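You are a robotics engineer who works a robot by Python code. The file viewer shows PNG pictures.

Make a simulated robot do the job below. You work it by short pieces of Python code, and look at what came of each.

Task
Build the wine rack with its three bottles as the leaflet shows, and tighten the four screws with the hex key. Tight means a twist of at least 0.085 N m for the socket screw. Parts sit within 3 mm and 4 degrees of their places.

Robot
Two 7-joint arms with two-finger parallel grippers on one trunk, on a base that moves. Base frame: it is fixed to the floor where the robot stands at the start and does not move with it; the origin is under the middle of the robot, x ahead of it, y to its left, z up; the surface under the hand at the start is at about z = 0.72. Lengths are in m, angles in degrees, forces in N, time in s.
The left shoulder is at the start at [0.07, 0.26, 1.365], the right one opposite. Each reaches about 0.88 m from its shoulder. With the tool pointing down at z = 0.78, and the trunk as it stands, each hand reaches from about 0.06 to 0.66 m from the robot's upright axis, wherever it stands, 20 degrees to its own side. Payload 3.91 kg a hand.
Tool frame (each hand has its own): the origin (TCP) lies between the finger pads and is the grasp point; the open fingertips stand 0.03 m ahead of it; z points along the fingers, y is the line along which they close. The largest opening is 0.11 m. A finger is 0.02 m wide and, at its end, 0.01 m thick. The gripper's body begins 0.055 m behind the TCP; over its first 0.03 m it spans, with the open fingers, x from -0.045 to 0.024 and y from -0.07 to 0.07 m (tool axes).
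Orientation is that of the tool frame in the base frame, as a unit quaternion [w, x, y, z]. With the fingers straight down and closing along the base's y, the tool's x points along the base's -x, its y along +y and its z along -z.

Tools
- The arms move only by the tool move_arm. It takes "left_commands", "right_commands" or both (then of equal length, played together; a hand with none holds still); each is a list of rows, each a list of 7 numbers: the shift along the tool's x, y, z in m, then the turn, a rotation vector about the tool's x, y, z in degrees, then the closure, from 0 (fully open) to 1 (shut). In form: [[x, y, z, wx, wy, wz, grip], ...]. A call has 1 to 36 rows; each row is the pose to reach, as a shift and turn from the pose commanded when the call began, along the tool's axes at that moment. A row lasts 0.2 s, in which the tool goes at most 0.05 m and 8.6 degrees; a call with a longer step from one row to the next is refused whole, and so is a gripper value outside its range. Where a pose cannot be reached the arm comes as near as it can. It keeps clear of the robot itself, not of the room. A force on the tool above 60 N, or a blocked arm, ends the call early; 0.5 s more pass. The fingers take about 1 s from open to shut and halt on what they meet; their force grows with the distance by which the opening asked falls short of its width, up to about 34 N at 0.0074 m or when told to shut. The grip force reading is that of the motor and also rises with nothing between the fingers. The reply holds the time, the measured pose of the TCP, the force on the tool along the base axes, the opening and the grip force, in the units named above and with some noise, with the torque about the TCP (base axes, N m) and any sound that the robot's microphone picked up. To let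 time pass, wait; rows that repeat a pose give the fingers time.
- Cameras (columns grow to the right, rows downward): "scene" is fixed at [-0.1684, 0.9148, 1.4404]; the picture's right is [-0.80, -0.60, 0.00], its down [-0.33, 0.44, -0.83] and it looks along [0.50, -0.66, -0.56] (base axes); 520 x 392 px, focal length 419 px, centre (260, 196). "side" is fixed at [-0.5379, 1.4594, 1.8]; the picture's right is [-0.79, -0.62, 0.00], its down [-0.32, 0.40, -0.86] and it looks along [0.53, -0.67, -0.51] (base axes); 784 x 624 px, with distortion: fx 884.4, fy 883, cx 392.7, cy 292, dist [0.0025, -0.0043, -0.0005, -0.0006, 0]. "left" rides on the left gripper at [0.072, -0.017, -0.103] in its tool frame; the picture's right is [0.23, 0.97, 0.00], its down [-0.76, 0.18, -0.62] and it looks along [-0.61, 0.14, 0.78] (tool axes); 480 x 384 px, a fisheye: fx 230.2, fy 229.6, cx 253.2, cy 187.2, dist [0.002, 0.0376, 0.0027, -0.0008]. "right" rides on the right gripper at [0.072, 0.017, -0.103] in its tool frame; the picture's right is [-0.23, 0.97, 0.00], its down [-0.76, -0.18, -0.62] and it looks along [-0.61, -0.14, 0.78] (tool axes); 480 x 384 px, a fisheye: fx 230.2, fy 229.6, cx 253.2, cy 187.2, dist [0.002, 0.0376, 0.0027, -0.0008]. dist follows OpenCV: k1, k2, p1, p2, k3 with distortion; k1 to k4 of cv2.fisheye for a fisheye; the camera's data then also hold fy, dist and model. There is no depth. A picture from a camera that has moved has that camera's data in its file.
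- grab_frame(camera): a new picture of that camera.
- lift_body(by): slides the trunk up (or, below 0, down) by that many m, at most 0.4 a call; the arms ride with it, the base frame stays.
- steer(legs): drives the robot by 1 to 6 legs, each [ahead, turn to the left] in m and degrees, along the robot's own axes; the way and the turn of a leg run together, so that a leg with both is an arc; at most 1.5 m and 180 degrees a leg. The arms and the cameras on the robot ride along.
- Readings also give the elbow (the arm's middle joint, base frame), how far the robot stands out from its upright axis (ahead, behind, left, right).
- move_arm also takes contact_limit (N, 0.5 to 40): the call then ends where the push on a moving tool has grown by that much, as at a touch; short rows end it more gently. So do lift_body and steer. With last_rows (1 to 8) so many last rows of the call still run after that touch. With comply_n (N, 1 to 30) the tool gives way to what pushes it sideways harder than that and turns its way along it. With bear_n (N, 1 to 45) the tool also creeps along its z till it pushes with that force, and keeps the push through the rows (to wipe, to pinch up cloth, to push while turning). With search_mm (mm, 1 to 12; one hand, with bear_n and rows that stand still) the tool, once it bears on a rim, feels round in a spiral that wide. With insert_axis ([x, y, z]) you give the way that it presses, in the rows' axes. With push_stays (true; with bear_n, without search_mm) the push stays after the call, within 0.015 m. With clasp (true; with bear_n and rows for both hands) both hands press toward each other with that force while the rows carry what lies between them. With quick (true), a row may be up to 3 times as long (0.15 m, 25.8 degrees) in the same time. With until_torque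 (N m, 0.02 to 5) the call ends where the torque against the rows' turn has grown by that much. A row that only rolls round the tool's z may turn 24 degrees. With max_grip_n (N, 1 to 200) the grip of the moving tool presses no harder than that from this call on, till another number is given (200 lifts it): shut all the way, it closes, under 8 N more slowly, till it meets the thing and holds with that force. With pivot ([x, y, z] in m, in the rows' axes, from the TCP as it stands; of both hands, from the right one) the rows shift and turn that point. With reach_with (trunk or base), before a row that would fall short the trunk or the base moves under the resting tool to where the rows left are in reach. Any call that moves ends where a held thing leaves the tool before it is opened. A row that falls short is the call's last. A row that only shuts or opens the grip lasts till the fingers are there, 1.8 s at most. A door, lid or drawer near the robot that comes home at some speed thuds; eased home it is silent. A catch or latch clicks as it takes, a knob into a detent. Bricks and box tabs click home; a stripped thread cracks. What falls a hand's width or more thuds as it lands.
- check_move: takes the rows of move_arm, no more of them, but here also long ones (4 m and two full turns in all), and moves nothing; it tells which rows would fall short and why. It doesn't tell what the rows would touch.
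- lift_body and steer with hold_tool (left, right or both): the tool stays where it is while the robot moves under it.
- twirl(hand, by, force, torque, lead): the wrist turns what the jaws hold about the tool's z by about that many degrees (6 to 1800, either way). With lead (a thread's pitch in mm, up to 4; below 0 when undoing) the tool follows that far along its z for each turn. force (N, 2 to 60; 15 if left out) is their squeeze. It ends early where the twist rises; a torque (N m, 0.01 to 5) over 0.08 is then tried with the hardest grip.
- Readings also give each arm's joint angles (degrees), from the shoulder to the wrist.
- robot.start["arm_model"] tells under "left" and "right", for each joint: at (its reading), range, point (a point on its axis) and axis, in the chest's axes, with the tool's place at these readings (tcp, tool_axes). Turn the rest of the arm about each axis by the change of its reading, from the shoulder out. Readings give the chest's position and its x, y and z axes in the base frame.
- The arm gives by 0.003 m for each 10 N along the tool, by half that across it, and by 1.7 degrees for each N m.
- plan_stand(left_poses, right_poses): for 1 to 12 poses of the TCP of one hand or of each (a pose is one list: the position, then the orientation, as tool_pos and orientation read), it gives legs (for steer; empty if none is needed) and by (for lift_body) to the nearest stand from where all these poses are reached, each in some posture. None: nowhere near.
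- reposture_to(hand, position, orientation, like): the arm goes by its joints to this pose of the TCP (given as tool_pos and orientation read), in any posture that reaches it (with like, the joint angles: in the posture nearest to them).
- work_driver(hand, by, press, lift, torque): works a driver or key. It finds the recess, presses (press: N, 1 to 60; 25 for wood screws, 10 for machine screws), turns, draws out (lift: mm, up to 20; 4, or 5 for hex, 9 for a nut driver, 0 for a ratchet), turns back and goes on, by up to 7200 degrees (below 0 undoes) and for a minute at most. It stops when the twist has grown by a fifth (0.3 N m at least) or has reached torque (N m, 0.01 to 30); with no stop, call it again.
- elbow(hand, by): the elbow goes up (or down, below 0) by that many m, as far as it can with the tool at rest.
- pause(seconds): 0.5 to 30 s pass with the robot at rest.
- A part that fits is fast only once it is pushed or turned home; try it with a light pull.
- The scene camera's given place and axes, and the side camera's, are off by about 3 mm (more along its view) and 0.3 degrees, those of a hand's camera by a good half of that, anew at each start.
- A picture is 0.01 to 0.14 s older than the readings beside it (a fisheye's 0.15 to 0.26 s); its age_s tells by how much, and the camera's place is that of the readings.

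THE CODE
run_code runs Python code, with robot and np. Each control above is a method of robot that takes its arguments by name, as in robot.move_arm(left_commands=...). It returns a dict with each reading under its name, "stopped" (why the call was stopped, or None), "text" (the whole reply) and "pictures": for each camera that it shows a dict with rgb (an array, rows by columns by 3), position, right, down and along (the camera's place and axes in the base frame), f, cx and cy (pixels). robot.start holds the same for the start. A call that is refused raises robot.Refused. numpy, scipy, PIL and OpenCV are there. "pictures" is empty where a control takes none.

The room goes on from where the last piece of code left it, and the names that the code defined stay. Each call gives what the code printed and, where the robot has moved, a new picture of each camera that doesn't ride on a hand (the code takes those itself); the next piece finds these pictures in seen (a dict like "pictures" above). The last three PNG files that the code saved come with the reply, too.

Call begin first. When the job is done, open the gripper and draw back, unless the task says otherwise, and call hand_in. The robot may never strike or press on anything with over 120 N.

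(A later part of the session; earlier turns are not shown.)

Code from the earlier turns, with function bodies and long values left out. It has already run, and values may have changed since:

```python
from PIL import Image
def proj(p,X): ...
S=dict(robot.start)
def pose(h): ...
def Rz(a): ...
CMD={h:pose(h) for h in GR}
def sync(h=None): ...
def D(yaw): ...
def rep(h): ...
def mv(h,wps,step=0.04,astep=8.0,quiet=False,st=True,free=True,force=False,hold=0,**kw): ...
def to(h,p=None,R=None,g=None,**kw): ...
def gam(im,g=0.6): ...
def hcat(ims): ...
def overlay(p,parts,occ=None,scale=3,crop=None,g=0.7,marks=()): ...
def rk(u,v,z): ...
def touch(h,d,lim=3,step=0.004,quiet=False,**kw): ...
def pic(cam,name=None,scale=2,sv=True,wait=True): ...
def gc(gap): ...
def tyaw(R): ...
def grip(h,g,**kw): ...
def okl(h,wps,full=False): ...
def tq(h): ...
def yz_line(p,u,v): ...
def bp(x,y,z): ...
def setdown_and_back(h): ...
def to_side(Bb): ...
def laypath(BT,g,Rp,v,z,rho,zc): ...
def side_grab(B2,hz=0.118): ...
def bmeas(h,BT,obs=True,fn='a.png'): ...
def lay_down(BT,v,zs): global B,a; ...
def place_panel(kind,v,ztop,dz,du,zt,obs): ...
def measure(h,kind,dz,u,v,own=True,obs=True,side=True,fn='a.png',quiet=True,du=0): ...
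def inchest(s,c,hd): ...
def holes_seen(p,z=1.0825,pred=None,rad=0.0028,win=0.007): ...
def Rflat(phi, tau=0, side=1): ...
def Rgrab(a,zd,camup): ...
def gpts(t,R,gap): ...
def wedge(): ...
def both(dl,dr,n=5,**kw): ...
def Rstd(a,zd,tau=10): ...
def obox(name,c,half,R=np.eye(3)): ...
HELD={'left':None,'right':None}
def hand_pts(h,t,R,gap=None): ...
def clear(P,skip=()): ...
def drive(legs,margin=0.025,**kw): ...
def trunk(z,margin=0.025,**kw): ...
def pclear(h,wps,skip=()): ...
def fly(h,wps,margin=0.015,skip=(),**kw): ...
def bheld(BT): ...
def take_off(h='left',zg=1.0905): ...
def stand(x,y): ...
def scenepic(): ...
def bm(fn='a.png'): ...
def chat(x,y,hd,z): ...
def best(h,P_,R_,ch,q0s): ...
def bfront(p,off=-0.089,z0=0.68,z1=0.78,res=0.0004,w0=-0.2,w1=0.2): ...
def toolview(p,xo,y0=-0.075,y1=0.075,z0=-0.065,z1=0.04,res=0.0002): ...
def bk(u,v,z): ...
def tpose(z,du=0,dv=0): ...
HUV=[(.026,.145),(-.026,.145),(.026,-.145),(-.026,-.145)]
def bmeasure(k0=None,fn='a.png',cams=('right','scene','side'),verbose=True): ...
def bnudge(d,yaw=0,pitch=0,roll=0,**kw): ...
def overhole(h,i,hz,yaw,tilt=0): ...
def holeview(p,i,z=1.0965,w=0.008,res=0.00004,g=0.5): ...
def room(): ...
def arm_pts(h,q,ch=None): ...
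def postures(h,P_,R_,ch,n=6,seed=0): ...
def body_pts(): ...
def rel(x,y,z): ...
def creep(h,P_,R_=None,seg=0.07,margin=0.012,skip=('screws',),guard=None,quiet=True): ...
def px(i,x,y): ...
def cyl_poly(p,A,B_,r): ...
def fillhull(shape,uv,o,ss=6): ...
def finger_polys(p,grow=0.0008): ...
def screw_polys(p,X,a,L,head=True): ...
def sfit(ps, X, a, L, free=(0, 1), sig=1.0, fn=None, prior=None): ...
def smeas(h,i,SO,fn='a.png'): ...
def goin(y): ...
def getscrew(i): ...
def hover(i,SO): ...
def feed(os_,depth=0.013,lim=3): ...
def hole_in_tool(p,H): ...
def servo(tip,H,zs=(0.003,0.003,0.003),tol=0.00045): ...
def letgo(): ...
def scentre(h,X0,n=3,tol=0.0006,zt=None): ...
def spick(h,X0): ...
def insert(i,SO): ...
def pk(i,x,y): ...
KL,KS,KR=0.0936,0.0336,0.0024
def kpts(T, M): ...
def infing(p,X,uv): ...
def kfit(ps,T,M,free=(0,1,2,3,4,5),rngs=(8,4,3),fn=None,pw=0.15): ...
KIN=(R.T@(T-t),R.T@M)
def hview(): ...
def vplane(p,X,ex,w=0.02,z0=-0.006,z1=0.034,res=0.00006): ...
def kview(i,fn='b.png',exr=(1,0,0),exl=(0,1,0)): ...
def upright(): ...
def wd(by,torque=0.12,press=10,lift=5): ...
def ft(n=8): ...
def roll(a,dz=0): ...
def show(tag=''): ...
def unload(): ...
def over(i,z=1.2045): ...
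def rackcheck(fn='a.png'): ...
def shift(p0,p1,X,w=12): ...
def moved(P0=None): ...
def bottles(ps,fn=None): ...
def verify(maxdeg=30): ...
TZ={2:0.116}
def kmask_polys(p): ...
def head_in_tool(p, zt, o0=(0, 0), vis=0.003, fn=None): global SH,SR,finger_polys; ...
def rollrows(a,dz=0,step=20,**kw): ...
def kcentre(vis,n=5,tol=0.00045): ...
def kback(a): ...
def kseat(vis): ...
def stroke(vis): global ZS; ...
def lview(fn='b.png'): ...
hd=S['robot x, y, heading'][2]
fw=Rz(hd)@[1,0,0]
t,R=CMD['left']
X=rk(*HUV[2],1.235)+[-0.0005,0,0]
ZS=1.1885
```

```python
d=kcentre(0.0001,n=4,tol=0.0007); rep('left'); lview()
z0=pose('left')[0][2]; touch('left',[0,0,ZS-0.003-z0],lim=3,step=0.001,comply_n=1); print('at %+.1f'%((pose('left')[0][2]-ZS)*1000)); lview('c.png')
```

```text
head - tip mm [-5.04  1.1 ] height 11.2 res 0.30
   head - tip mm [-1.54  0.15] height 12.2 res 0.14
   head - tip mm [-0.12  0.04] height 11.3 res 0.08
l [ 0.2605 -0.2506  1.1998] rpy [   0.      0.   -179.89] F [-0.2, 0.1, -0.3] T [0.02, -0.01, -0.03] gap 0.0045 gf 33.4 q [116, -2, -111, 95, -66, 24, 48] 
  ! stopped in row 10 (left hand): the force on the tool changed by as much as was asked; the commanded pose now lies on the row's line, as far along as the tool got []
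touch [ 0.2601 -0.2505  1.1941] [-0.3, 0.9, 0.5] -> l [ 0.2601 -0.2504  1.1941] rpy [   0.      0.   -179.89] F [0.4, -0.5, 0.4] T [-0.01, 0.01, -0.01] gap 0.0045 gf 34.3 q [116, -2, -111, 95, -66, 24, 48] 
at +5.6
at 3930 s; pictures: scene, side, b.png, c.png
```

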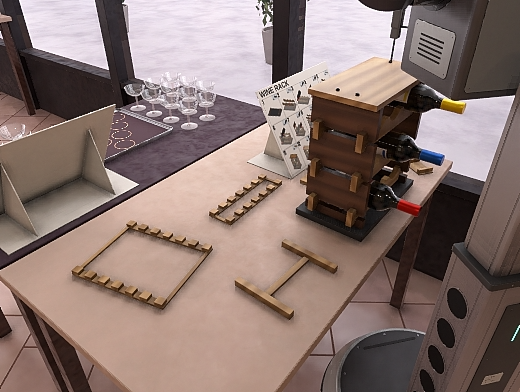

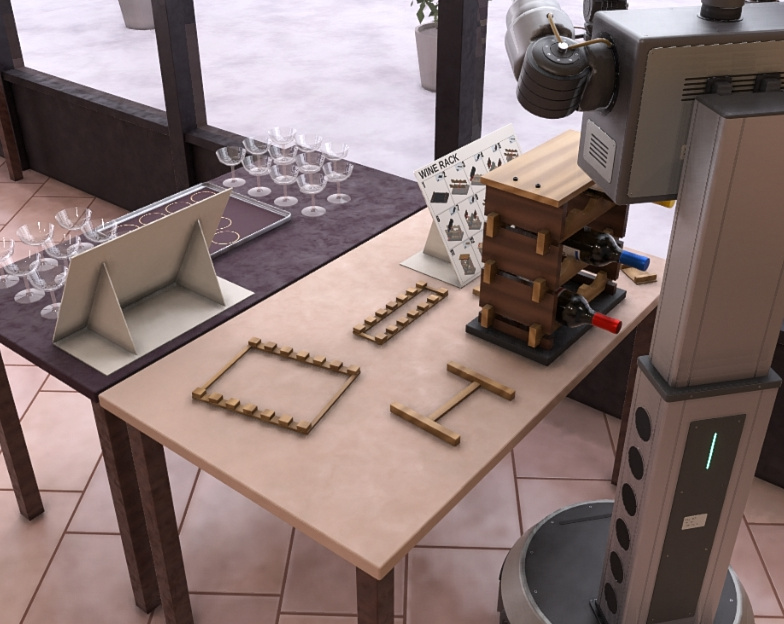

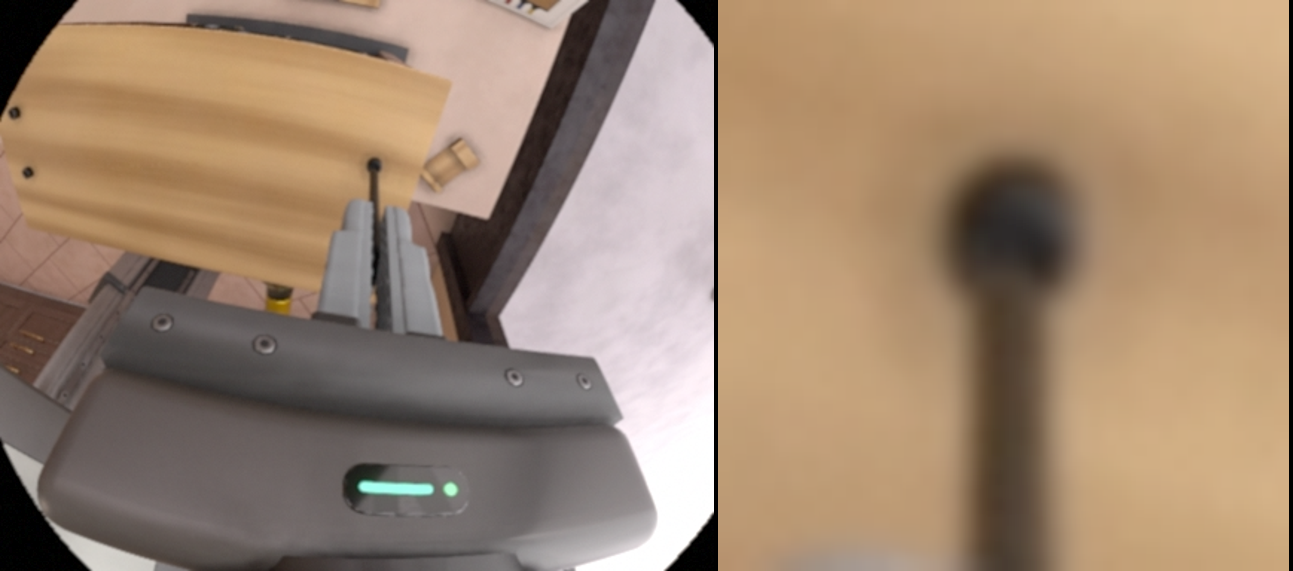

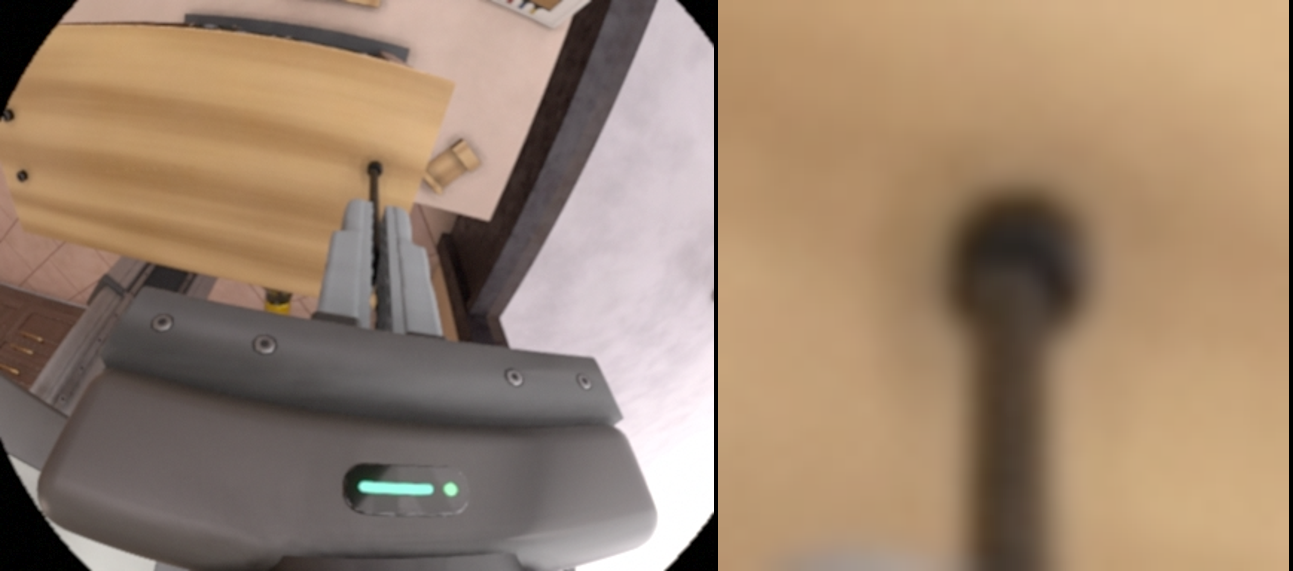

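```python
to('left',CMD['left'][0]+[0,0,0.002],free=False,quiet=True); ZS=1.1893
d=kcentre(0.0001,n=3,tol=0.0005)
z0=pose('left')[0][2]; touch('left',[0,0,ZS-0.003-z0],lim=3,step=0.001,comply_n=1); print('at %+.1f'%((pose('left')[0][2]-ZS)*1000))
if pose('left')[0][2]>ZS+0.0022:
    st=rollrows(66,step=3,bear_n=3,until_torque=0.06); print(st); print('at %+.1f'%((pose('left')[0][2]-ZS)*1000))
m=show(); lview()
```

```text
head - tip mm [-0.39  0.44] height 5.2 res 0.21
   head - tip mm [-0.4   0.44] height 5.2 res 0.21
   head - tip mm [ 0.14 -0.3 ] height 5.5 res 0.15
  ! stopped in row 5 (left hand): the force on the tool changed by as much as was asked; the commanded pose now lies on the row's line, as far along as the tool got []
touch [ 0.2589 -0.2517  1.1927] [0.8, 0.2, 0.3] -> l [ 0.2589 -0.2517  1.1927] rpy [   0.      0.   -179.89] F [-0.6, 0.0, -0.4] T [0.02, 0.01, 0.01] gap 0.0045 gf 33.6 q [116, -2, -111, 95, -66, 24, 48] 
at +3.4
None
at +3.3
 yaw 114.1 z 1.1926 F [ 0.2 -0.2  3.4] Txy [-0.01 -0.01] Tz 0.009 +- 0.007
at 3949 s; pictures: scene, side, b.png
```

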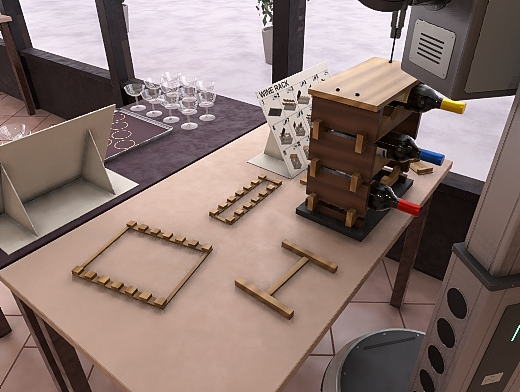

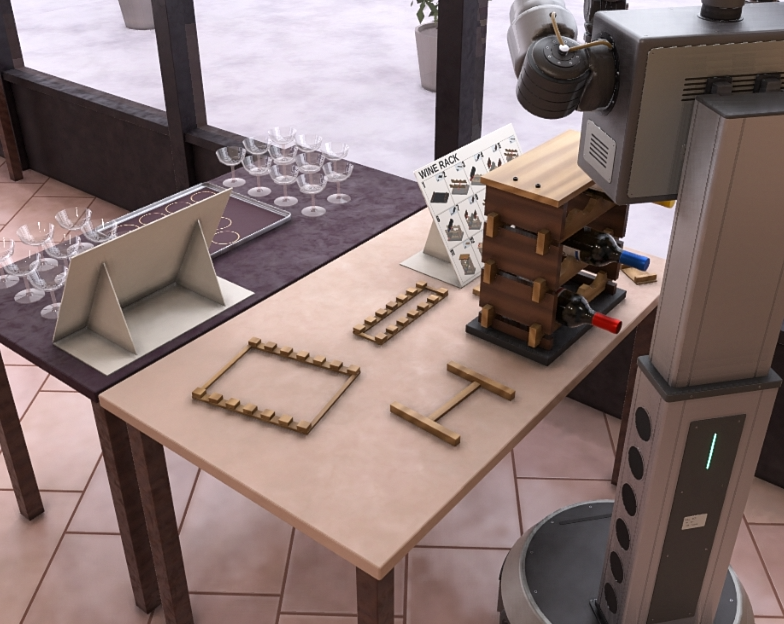

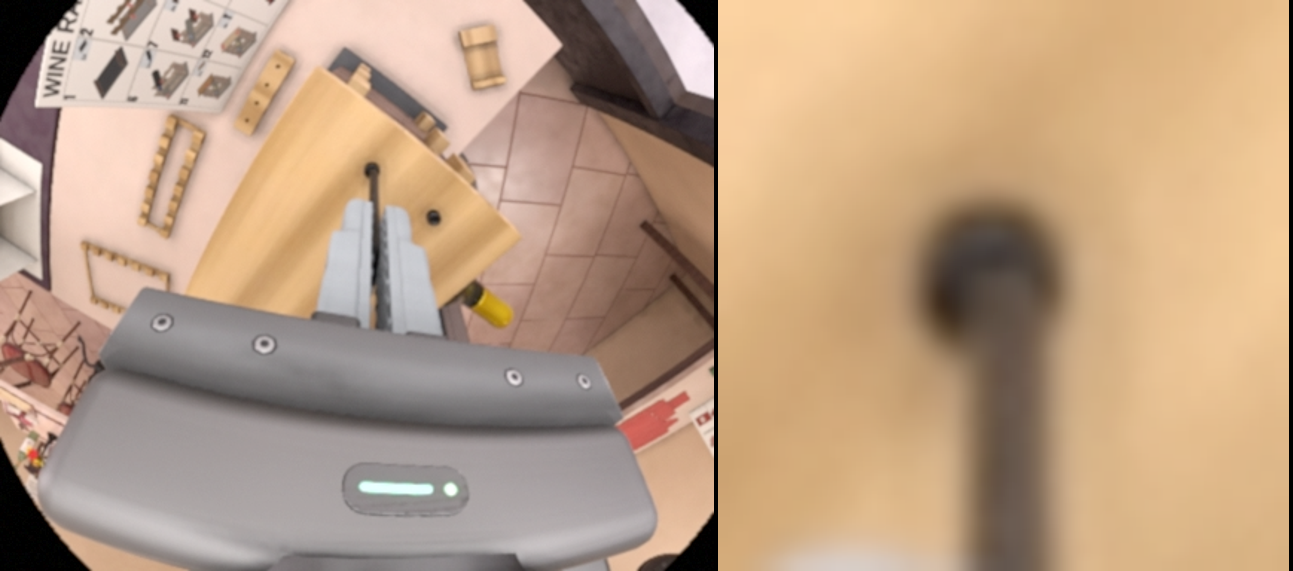

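```python
def findhex(sgn=1):
    to('left',CMD['left'][0]+[0,0,0.003],free=False,quiet=True)
    d=kcentre(0.0001,n=4,tol=0.0004)
    z0=pose('left')[0][2]; touch('left',[0,0,ZS-0.003-z0],lim=3,step=0.001,quiet=True); print('at %+.1f'%((pose('left')[0][2]-ZS)*1000)); kcentre(0.0001,n=1)
    if pose('left')[0][2]>ZS+0.0022:
        st=rollrows(sgn*66,step=3,bear_n=3,until_torque=0.06); print(st); print('at %+.1f'%((pose('left')[0][2]-ZS)*1000))
    m=show(); kcentre(0.0001,n=1); lview(); rep('left')
ZS=1.189; findhex()
```

```text
head - tip mm [-0.99 -1.55] height 5.6 res 0.08
   head - tip mm [-0.09  0.21] height 7.0 res 0.11
  ! stopped in row 5 (left hand): the force on the tool changed by as much as was asked; the commanded pose now lies on the row's line, as far along as the tool got []
at +5.4
   head - tip mm [-0.56  0.37] height 5.4 res 0.16
  ! stopped in row 13 (left hand): the torque grew by the amount asked; the commanded pose is now the measured one []
stopped in row 13 (left hand): the torque grew by the amount asked; the commanded pose is now the measured one
at -0.3
 yaw 80.5 z 1.1887 F [0.1 0.6 0.2] Txy [ 0.02 -0.03] Tz 0.000 +- 0.003
   head - tip mm [-0.92  0.31] height -0.3 res 0.26
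l [ 0.2608 -0.2501  1.1887] rpy [-0.19  0.31 80.51] F [0.0, -0.1, 0.0] T [0.0, -0.02, 0.06] gap 0.0045 gf 34.0 q [122, -5, -122, 97, -52, 27, -47]
at 3965 s; pictures: scene, side, b.png
```

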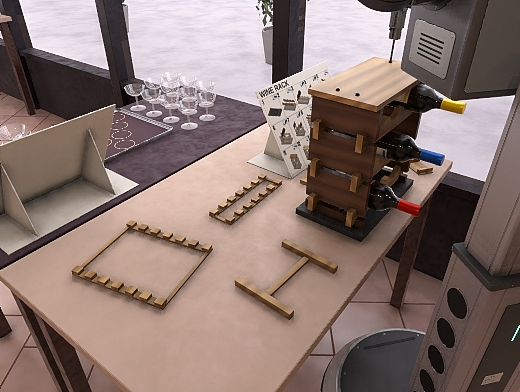

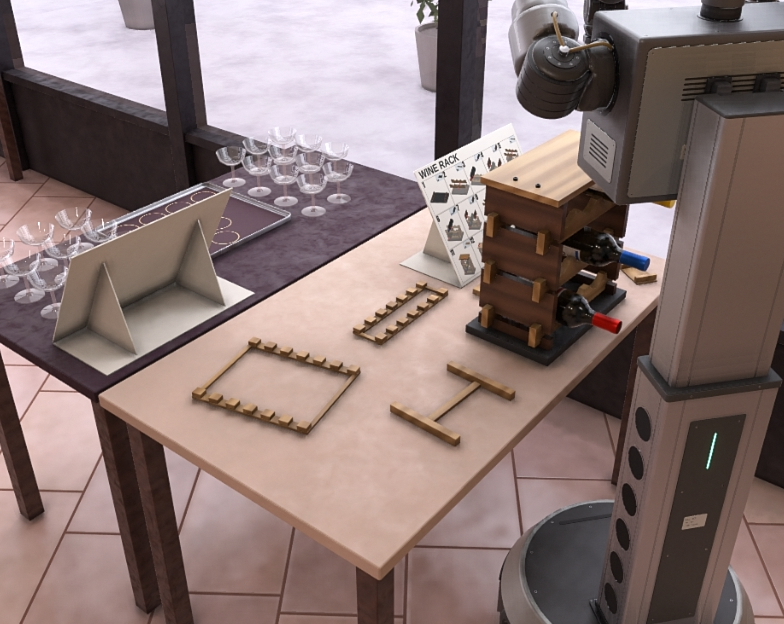

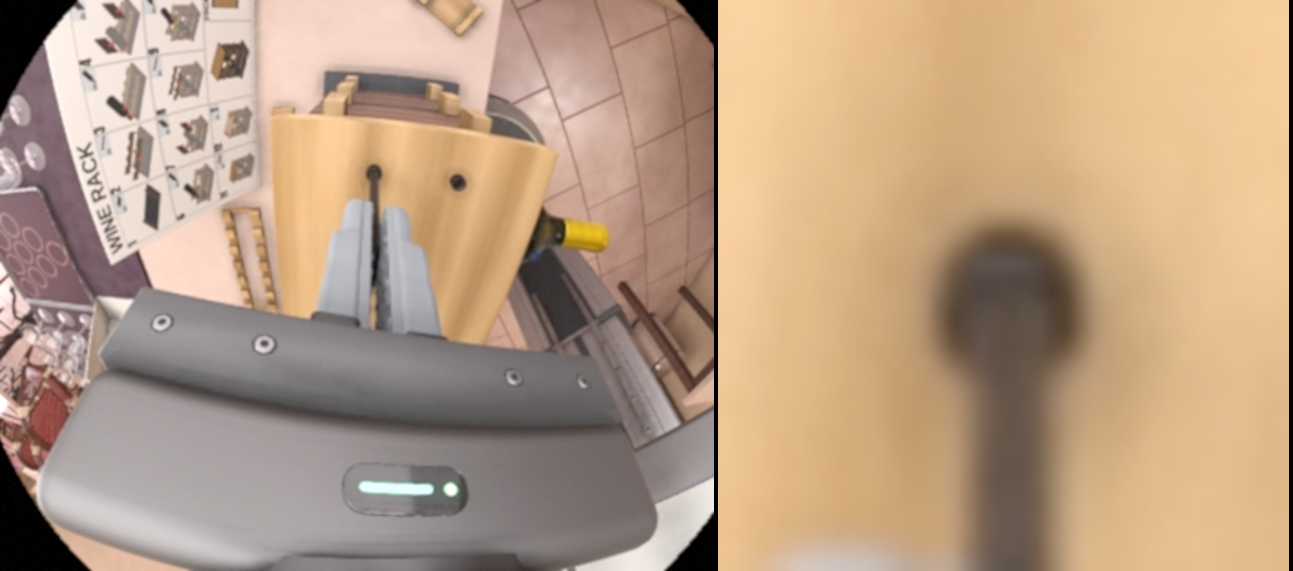

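```python
def retight(lim=0.122,n=14):
    roll(0,0.0008)
    for i in range(n):
        roll(1.5); m,e=ft(8); print('yaw %.1f'%tyaw(pose('left')[1]),m.round(3),round(e,3))
        if m[5]>lim:
            m,e=ft(14); print('  long',m.round(3),round(e,3))
            if m[5]>lim-0.003: break
    return m[5]
TZ[2]=retight(); rep('left')
```

```text
yaw 79.3 [ 0.162  0.225  0.575  0.045 -0.006  0.082] 0.005
yaw 77.7 [-0.112  0.125  0.4    0.056 -0.012  0.119] 0.011
yaw 76.4 [ 0.038  0.025  2.6    0.031 -0.04   0.138] 0.005
  long [ 0.207 -0.157  2.436  0.042 -0.043  0.124] 0.005
l [ 0.2609 -0.2501  1.1883] rpy [-0.36  0.28 76.44] F [0.4, 0.1, 3.2] T [0.02, -0.03, 0.13] gap 0.0046 gf 34.0 q [122, -5, -122, 97, -51, 27, -51]
at 3988 s; pictures: scene, side
```

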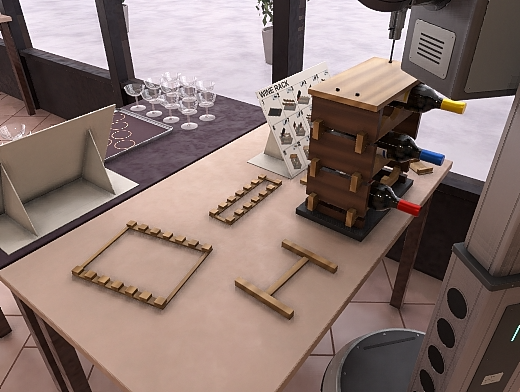

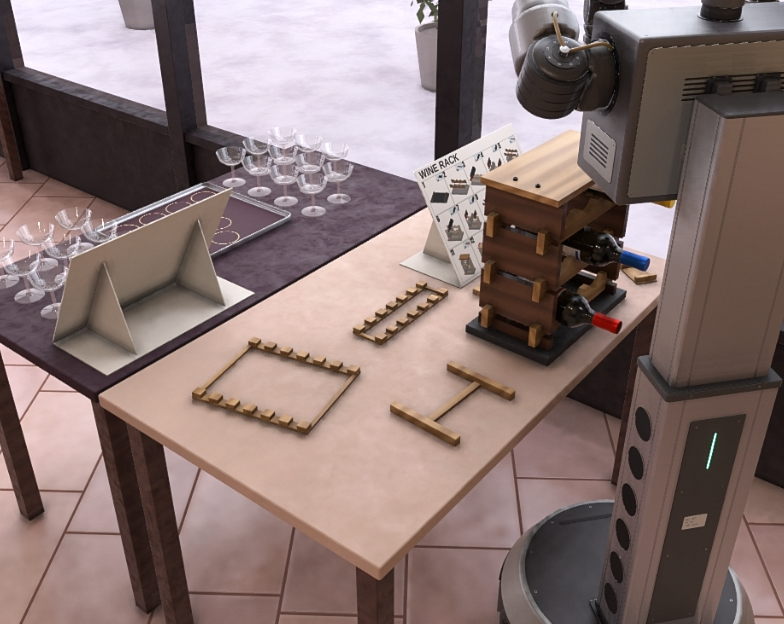

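```python
print(unload())
t,R=CMD['left']; to('left',[t[0],t[1],1.25],D(tyaw(R)),step=0.015)
hd=S['robot x, y, heading'][2]
WL=[(rel(0.42,0.10,1.27),D(180+hd)),(rel(0.39,0.16,1.26),Rflat(hd-90,45,1)),(rel(0.38,0.17,1.214),Rflat(hd-90,0,1))]
print(pclear('left',WL)); print(okl('left',WL,True))
WR=[(rel(0.39,-0.12,1.30),D(-90+hd))]
print(pclear('right',WR)); print(okl('right',WR,True))
```

```text
l [ 0.2627 -0.25    1.202 ] rpy [ 0.05  0.41 82.3 ] F [0.2, 0.8, 0.4] T [-0.02, 0.03, -0.02] gap 0.0045 gf 33.6 q [123, -4, -121, 97, -53, 28, -46] 
None
l [ 0.2612 -0.2495  1.2488] rpy [-0.33  0.14 82.3 ] F [0.3, 0.1, 0.7] T [-0.02, 0.01, -0.01] gap 0.0045 gf 34.1 q [128, -4, -118, 96, -55, 34, -47] 
(0.034, 'rack')
19 rows: every row is in reach
(0.159, 'rack')
4 rows: every row is in reach
at 3994 s; pictures: scene, side
```

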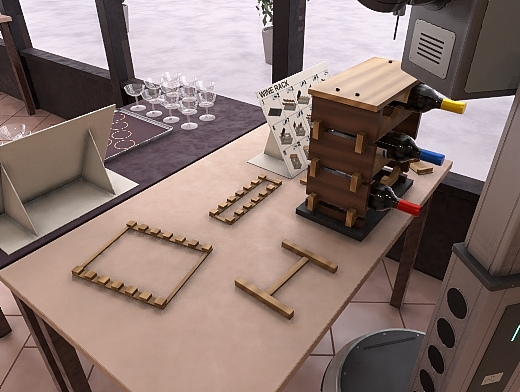

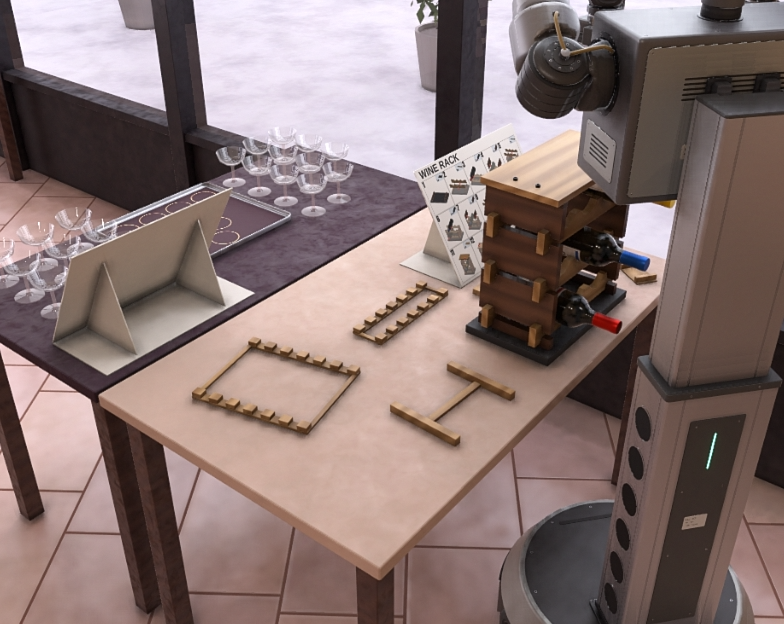

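```python
fly('left',WL[:2]); print(clear(body_pts()),S['left_elbow'] if 'left_elbow' in S else [k for k in S if 'elb' in k])
fly('left',[(rel(0.38,0.17,1.235),Rflat(hd-90,0,1))]); print(clear(body_pts()))
```

```text
l [ 0.2884 -0.0576  1.2603] rpy [ 44.76   0.06 139.94] F [-0.1, 0.3, -0.9] T [0.02, 0.02, 0.0] gap 0.0045 gf 33.8 q [115, 58, -106, 138, -38, 17, 1] 
(0.081, 'rack') [0.4684, 0.3203, 1.4622]
l [ 0.2892 -0.0452  1.2349] rpy [ 90.06  -0.15 139.8 ] F [0.9, 0.8, 0.6] T [0.03, 0.03, 0.04] gap 0.0045 gf 34.0 q [79, 70, -110, 130, 8, 31, -25] 
(0.055, 'rack')
at 4003 s; pictures: scene, side
```

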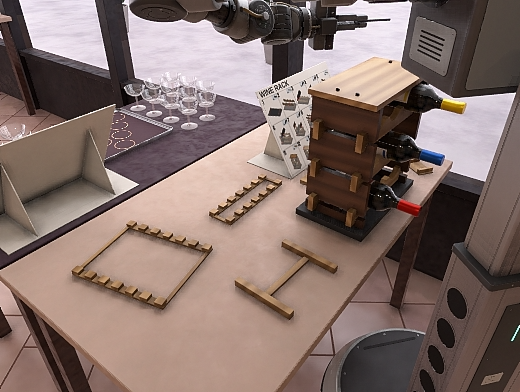

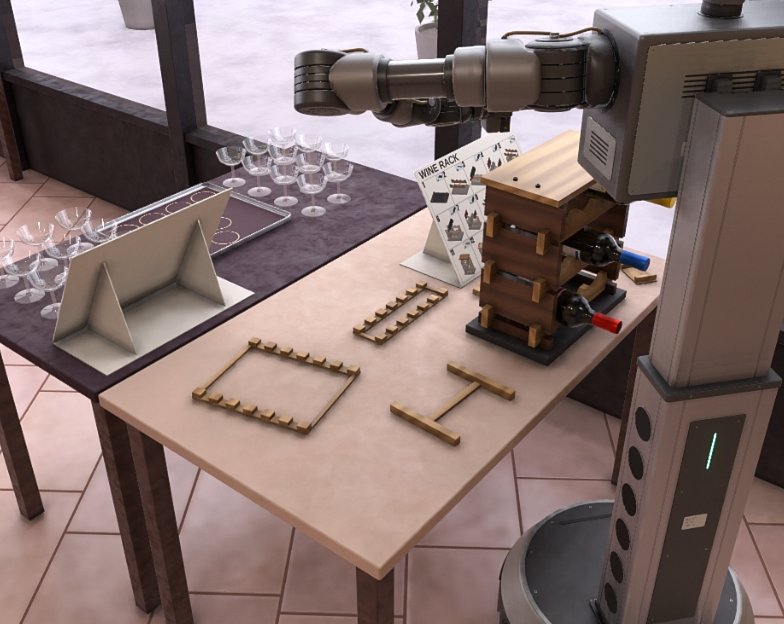

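```python
fly('left',[(rel(0.38,0.1076,1.222),Rflat(hd-90,0,1))],step=0.02)
fly('right',[(rel(0.39,-0.12,1.29),D(-90+hd),gc(0.04)),(rel(0.38,-0.03,1.26),D(-90+hd),gc(0.04))],step=0.025)
def keyL():
    t,R=pose('left'); return t+R[:,2]*0.093, np.c_[-R[:,2],-R[:,0],np.cross(-R[:,2],-R[:,0])]
T,M=keyL(); print(T,M.round(2))
pr=pic('right'); pl=pic('left')
Tn,Mn=kfit([pr,pl],T,M,free=(1,2),rngs=(8,4,3),fn='a.png'); t,R=pose('right'); print('tip in right tool',(R.T@(Tn-t)*1000).round(1))
hcat([Image.fromarray(pr['rgb']),Image.fromarray(pl['rgb'])]).save('b.png')
```

```text
l [ 0.2503 -0.0937  1.2221] rpy [ 90.06  -0.15 139.8 ] F [-0.3, -0.1, -0.4] T [-0.02, -0.01, 0.0] gap 0.0045 gf 33.9 q [75, 60, -108, 131, 10, 20, -27] 
r [ 0.1576 -0.1976  1.2559] rpy [   0.01   -0.26 -130.1 ] F [-0.7, -0.2, 0.5] T [0.01, -0.02, -0.02] gap 0.0403 gf 0.0 q [128, 4, -105, 122, -60, 26, -60] 
[ 0.1903 -0.1646  1.2221] [[ 0.65 -0.76  0.  ]
 [ 0.76  0.65 -0.  ]
 [-0.    0.    1.  ]]
  key fit {1: -0.1, 2: -2.6} n [14, 9] med 0.15
tip in right tool [45.2  2.8 35.7]
at 4011 s; pictures: scene, side, a.png, b.png
```

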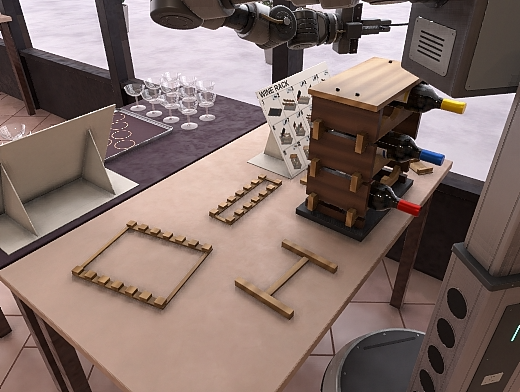

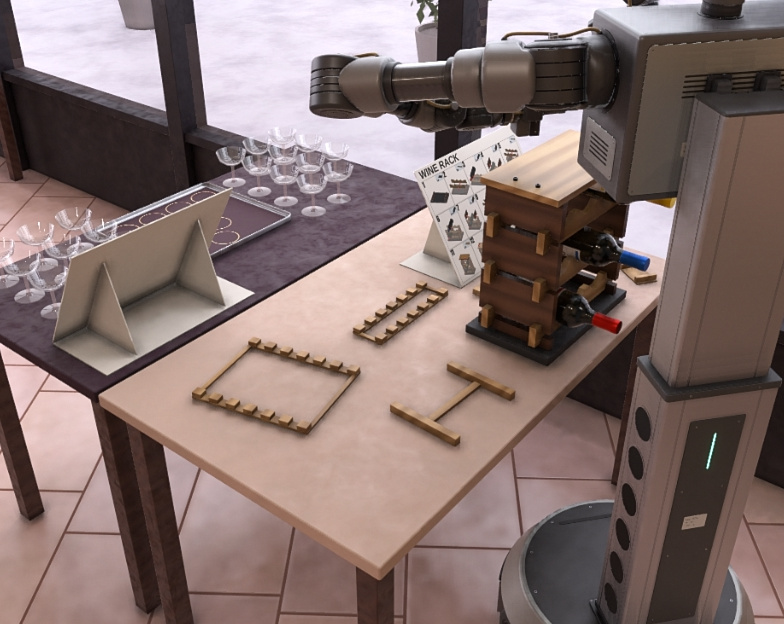

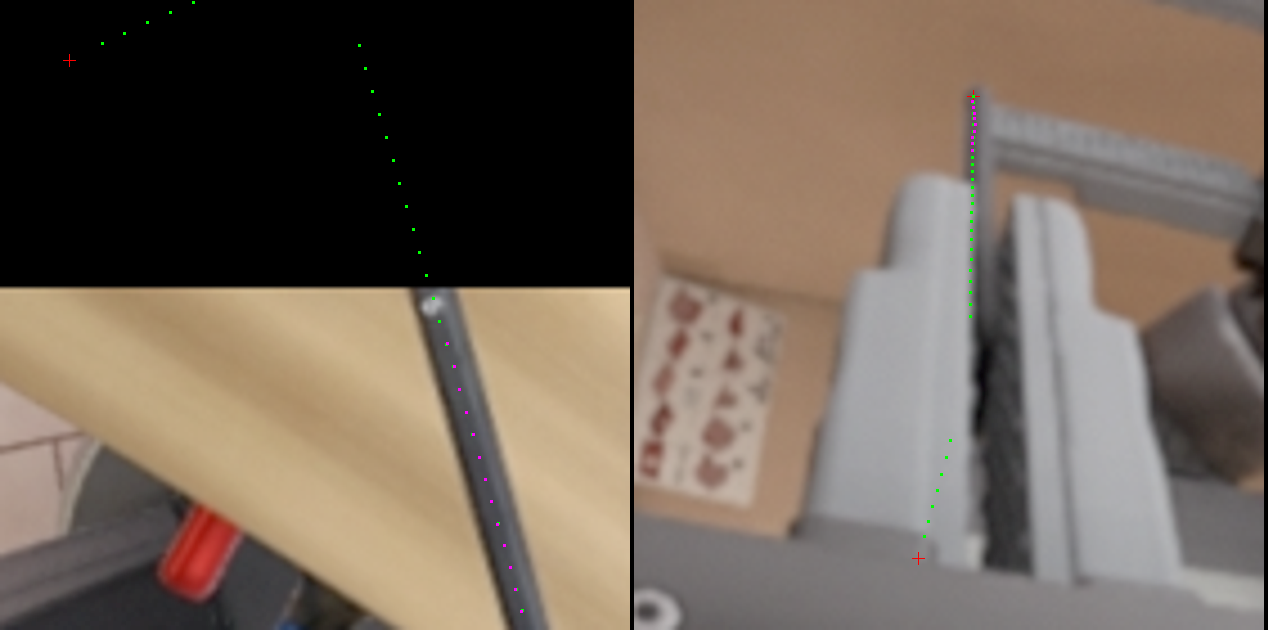

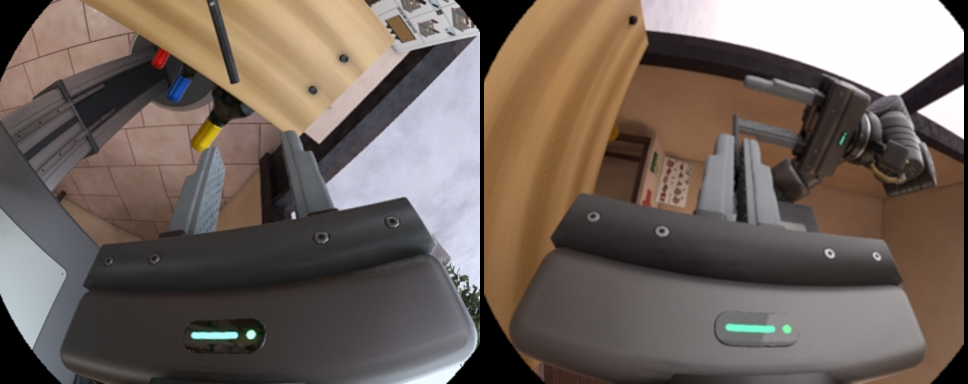

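```python
sync('right'); t,R=CMD['right']; T,M=keyL(); k=R.T@(T-t); print(k*1000)
tg=t+R@[k[0]+0.0362,0.0025,k[2]-0.0212]
mv('right',[(t+R@[0.0,0.0025,k[2]-0.0212],R),(tg,R)],step=0.005,contact_limit=3)
T,M=keyL(); pr=pic('right'); pl=pic('left'); t,R=pose('right')
print('by readings',(R.T@(T-t)*1000).round(1))
Tn,Mn=kfit([pr],T,M,free=(1,),rngs=(8,4,3),fn='a.png'); print('tip in right tool',(R.T@(Tn-t)*1000).round(1))
hcat([Image.fromarray(pr['rgb']).crop((140,20,340,240)).resize((600,660),Image.BICUBIC),Image.fromarray(pl['rgb']).crop((170,20,370,240)).resize((600,660),Image.BICUBIC)]).save('b.png')
```

```text
[45.2914  2.7336 33.1079]
r [ 0.214  -0.1389  1.2489] rpy [   0.01   -0.26 -130.1 ] F [-0.7, -0.2, -0.3] T [-0.03, 0.0, 0.0] gap 0.0403 gf 0.0 q [127, -8, -104, 109, -59, 28, -60] 
by readings [-34.6  -1.4  27. ]
code198:28: RuntimeWarning: invalid value encountered in scalar divide
  idx.append(i); got.append(uv[i]+nn[i]*((wl@s[lo:j])/wl.sum()+(wr@s[j:hi])/wr.sum())/2)
Traceback (most recent call last):
  File "code265", line 6, in <module>
    Tn,Mn=kfit([pr],T,M,free=(1,),rngs=(8,4,3),fn='a.png'); print('tip in right tool',(R.T@(Tn-t)*1000).round(1))
          ~~~~^^^^^^^^^^^^^^^^^^^^^^^^^^^^^^^^^^^^^^^^^^^^
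  File "code198", line 32, in kfit
    so=least_squares(f,z,loss='cauchy',f_scale=0.5); z=so.x
ValueError: Residuals are not finite in the initial point.
at 4018 s; pictures: scene, side
```

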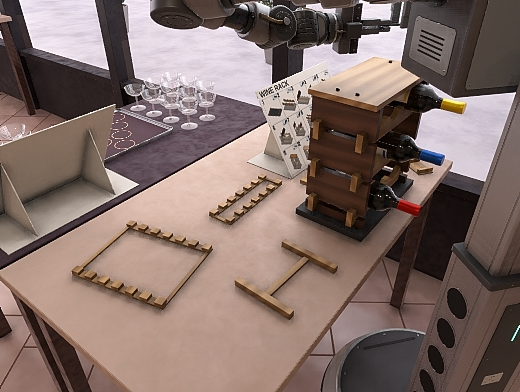

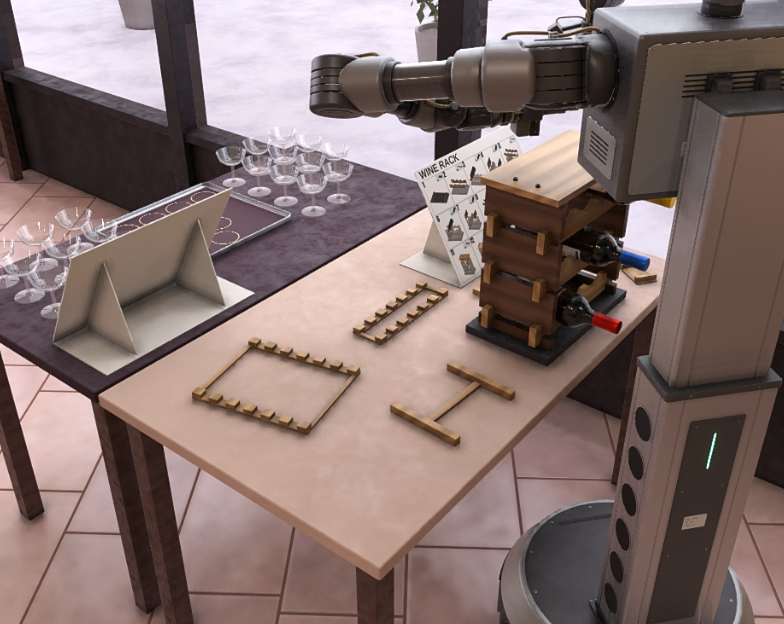

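```python
for i in range(3):
    T,M=keyL(); t,R=pose('right'); e=R.T@(T-t)-[-0.0362,0,0.0212]; print((e*1000).round(1))
    if np.abs(e).max()<0.0012: break
    sync('right'); to('right',CMD['right'][0]+R@e,free=False,step=0.003,contact_limit=3)
T,M=keyL(); pr=pic('right'); pl=pic('left'); t,R=pose('right')
print('by readings',(R.T@(T-t)*1000).round(1))
try:
    Tn,Mn=kfit([pr],T,M,free=(1,),rngs=(4,3),fn='a.png'); print('tip in right tool',(R.T@(Tn-t)*1000).round(1))
except Exception as ex: print(ex)
hcat([Image.fromarray(pr['rgb']).crop((140,20,340,240)).resize((600,660),Image.BICUBIC),Image.fromarray(pl['rgb']).crop((170,20,370,240)).resize((600,660),Image.BICUBIC)]).save('b.png')
```

```text
[ 1.6 -1.5  5.8]
r [ 0.2136 -0.1365  1.2407] rpy [   0.01   -0.26 -130.1 ] F [-0.2, 0.0, 0.1] T [0.0, 0.0, -0.02] gap 0.0403 gf 0.1 q [126, -8, -105, 109, -59, 27, -60] 
[ 0.   0.3 -2.4]
r [ 0.2154 -0.1358  1.2435] rpy [   0.01   -0.26 -130.1 ] F [-1.1, -0.1, -0.8] T [0.0, -0.02, -0.02] gap 0.0403 gf 0.1 q [126, -8, -104, 109, -59, 28, -60] 
[-1.8 -0.6  0.4]
r [ 0.2133 -0.1369  1.2425] rpy [   0.01   -0.26 -130.1 ] F [0.9, -0.1, -0.8] T [0.02, -0.01, 0.02] gap 0.0403 gf 0.0 q [126, -8, -104, 110, -59, 27, -60] 
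by readings [-35.7   0.2  20.6]
Residuals are not finite in the initial point.
at 4025 s; pictures: scene, side, b.png
```

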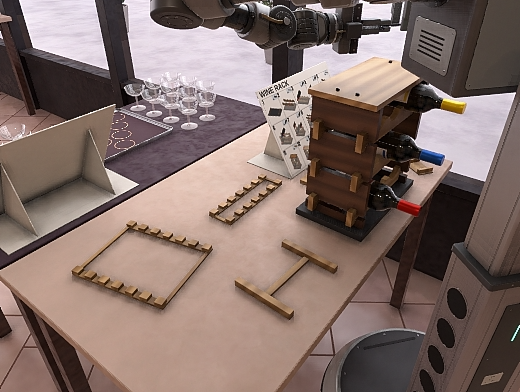

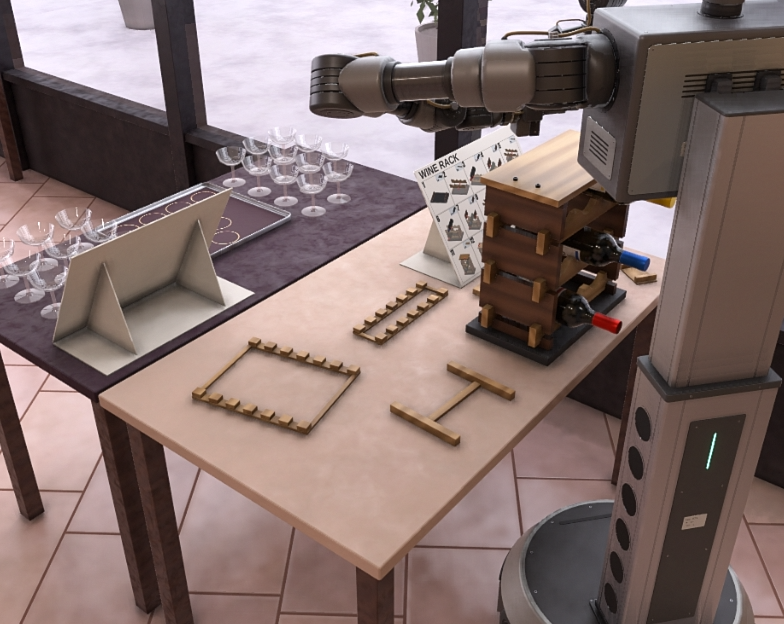

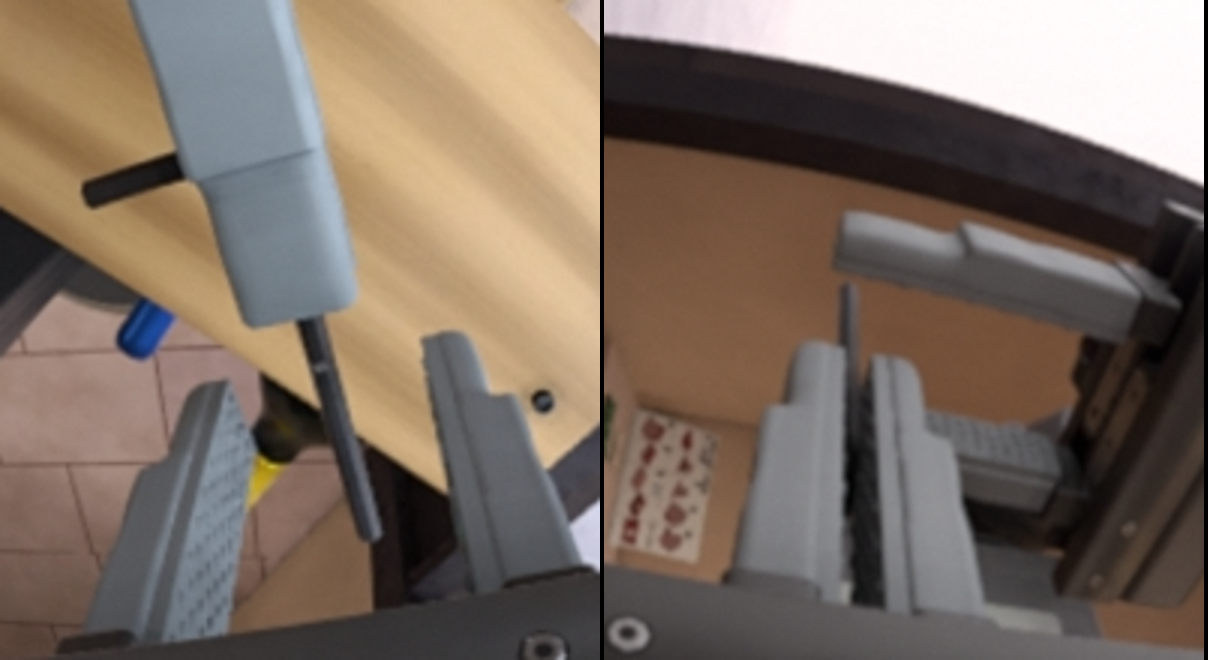

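```python
t,R=pr['tool']; g=S['right_finger_gap']/2
mk=[t+R@[x,s_*g,z] for x in(-0.01,0.01) for s_ in(-1,1) for z in(0.03,)]+[T,T+M[:,0]*0.036]
mk2=[T,T+M[:,0]*0.036,T+M[:,0]*KL+M[:,1]*KS]+mk[:4]
hcat([overlay(pr,[],scale=4,crop=(150,60,330,230),marks=mk2),overlay(pl,[],scale=4,crop=(200,60,380,230),marks=mk)]).save('a.png')
```

```text
at 4025 s; pictures: a.png
```

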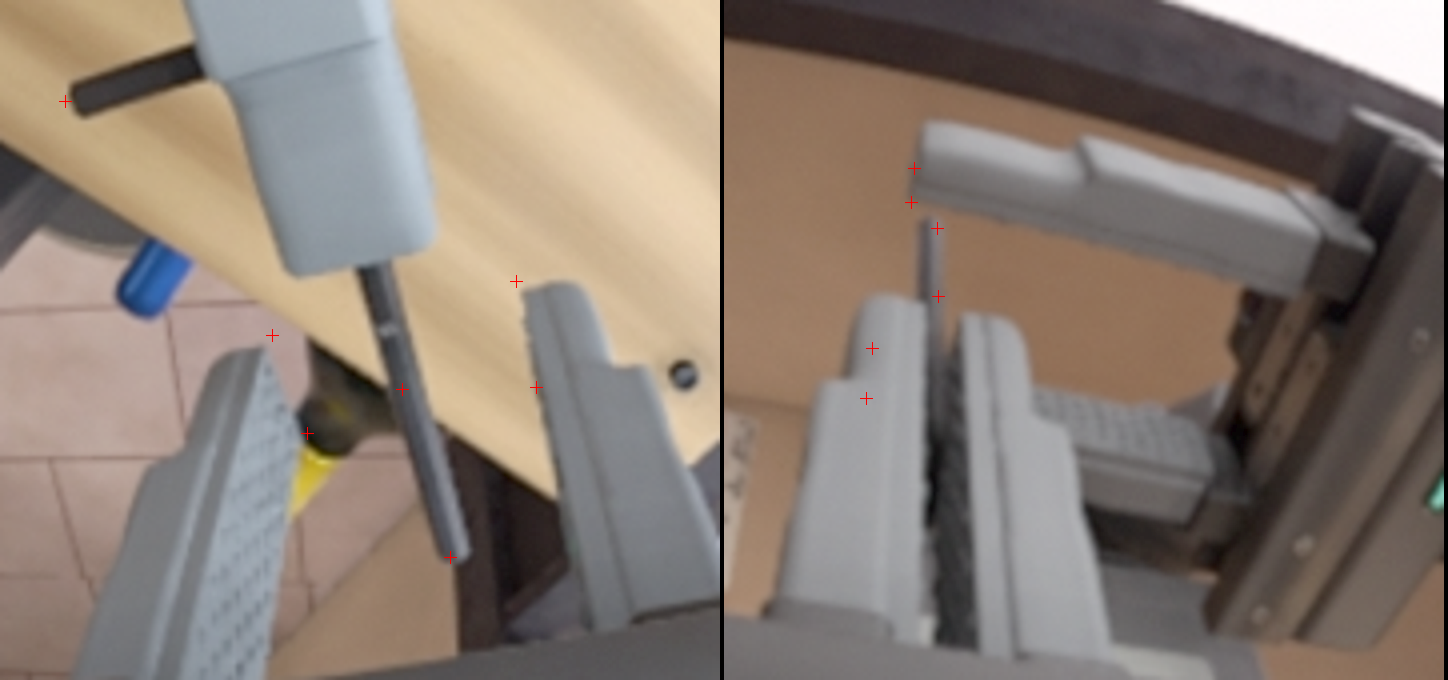

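```python
grip('right',gc(0.014)); grip('right',1.0); rep('left')
pr=pic('right'); Image.fromarray(pr['rgb']).crop((140,20,340,240)).resize((600,660),Image.BICUBIC).save('b.png')
```

```text
r [ 0.2136 -0.1369  1.2423] rpy [   0.01   -0.26 -130.1 ] F [-0.1, 0.8, 0.1] T [0.03, -0.02, -0.01] gap 0.0143 gf 0.0 q [126, -8, -104, 110, -59, 27, -60] 
r [ 0.2137 -0.1367  1.2437] rpy [   0.01   -0.26 -130.1 ] F [0.3, 0.6, 1.0] T [0.02, -0.03, -0.01] gap 0.0048 gf 33.4 q [126, -8, -104, 110, -59, 27, -60] 
l [ 0.2504 -0.0935  1.222 ] rpy [ 90.06  -0.15 139.8 ] F [0.0, -0.2, -0.2] T [0.01, -0.03, 0.0] gap 0.0045 gf 34.4 q [75, 60, -108, 131, 10, 20, -27]
at 4028 s; pictures: scene, side, b.png
```

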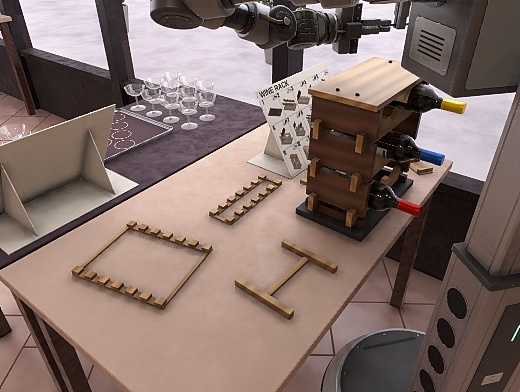

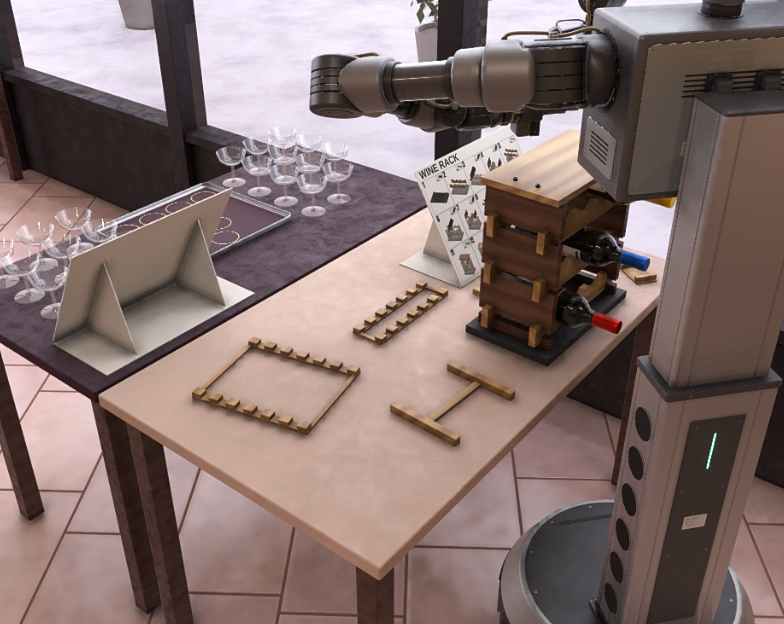

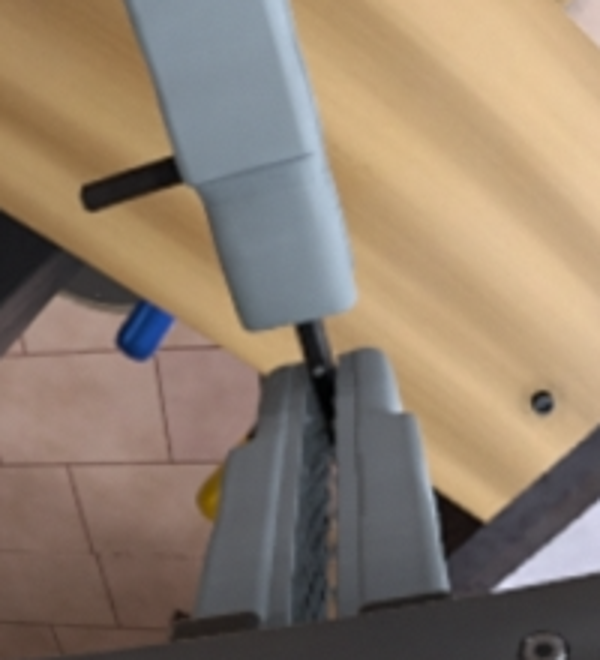

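```python
grip('left',gc(0.02)); rep('right')
sync('left'); t,R=CMD['left']; mv('left',[(t-R[:,2]*0.06,R)],step=0.006,contact_limit=3)
HELD['left']=None; HELD['right']=np.array([[-0.036,0,0.021,0.004],[0.02,0,0.021,0.004],[0.057,0,0.021,0.004],[0.057,-0.034,0.021,0.004]])
pr=pic('right'); t,R=pr['tool']; rep('right')
Tn,Mn=kfit([pr],t+R@KIN[0],R@KIN[1],free=(0,1),rngs=(4,3),fn='a.png'); print((R.T@(Tn-t)*1000).round(1))
```

```text
l [ 0.2497 -0.0947  1.2218] rpy [ 90.06  -0.15 139.8 ] F [0.1, -0.6, -0.8] T [0.03, 0.0, -0.01] gap 0.0203 gf 0.1 q [75, 60, -108, 131, 10, 20, -27] 
r [ 0.2137 -0.1367  1.2435] rpy [  -0.04   -0.36 -130.1 ] F [-0.2, -0.4, 0.4] T [-0.01, 0.04, -0.01] gap 0.0048 gf 33.8 q [126, -8, -104, 110, -59, 27, -60] 
l [ 0.2874 -0.0474  1.223 ] rpy [ 90.06  -0.15 139.8 ] F [0.5, 0.6, 0.1] T [-0.01, -0.02, -0.03] gap 0.0203 gf 0.0 q [77, 69, -109, 129, 8, 32, -27] 
r [ 0.2137 -0.1367  1.2435] rpy [   0.01   -0.26 -130.1 ] F [0.5, -0.2, 0.4] T [0.01, 0.0, -0.02] gap 0.0048 gf 33.7 q [126, -8, -105, 110, -59, 27, -60] 
  key fit {0: -1.02, 1: 0.41} n [18] med 0.10
[-37.2  -0.8  21.2]
at 4035 s; pictures: scene, side, a.png
```

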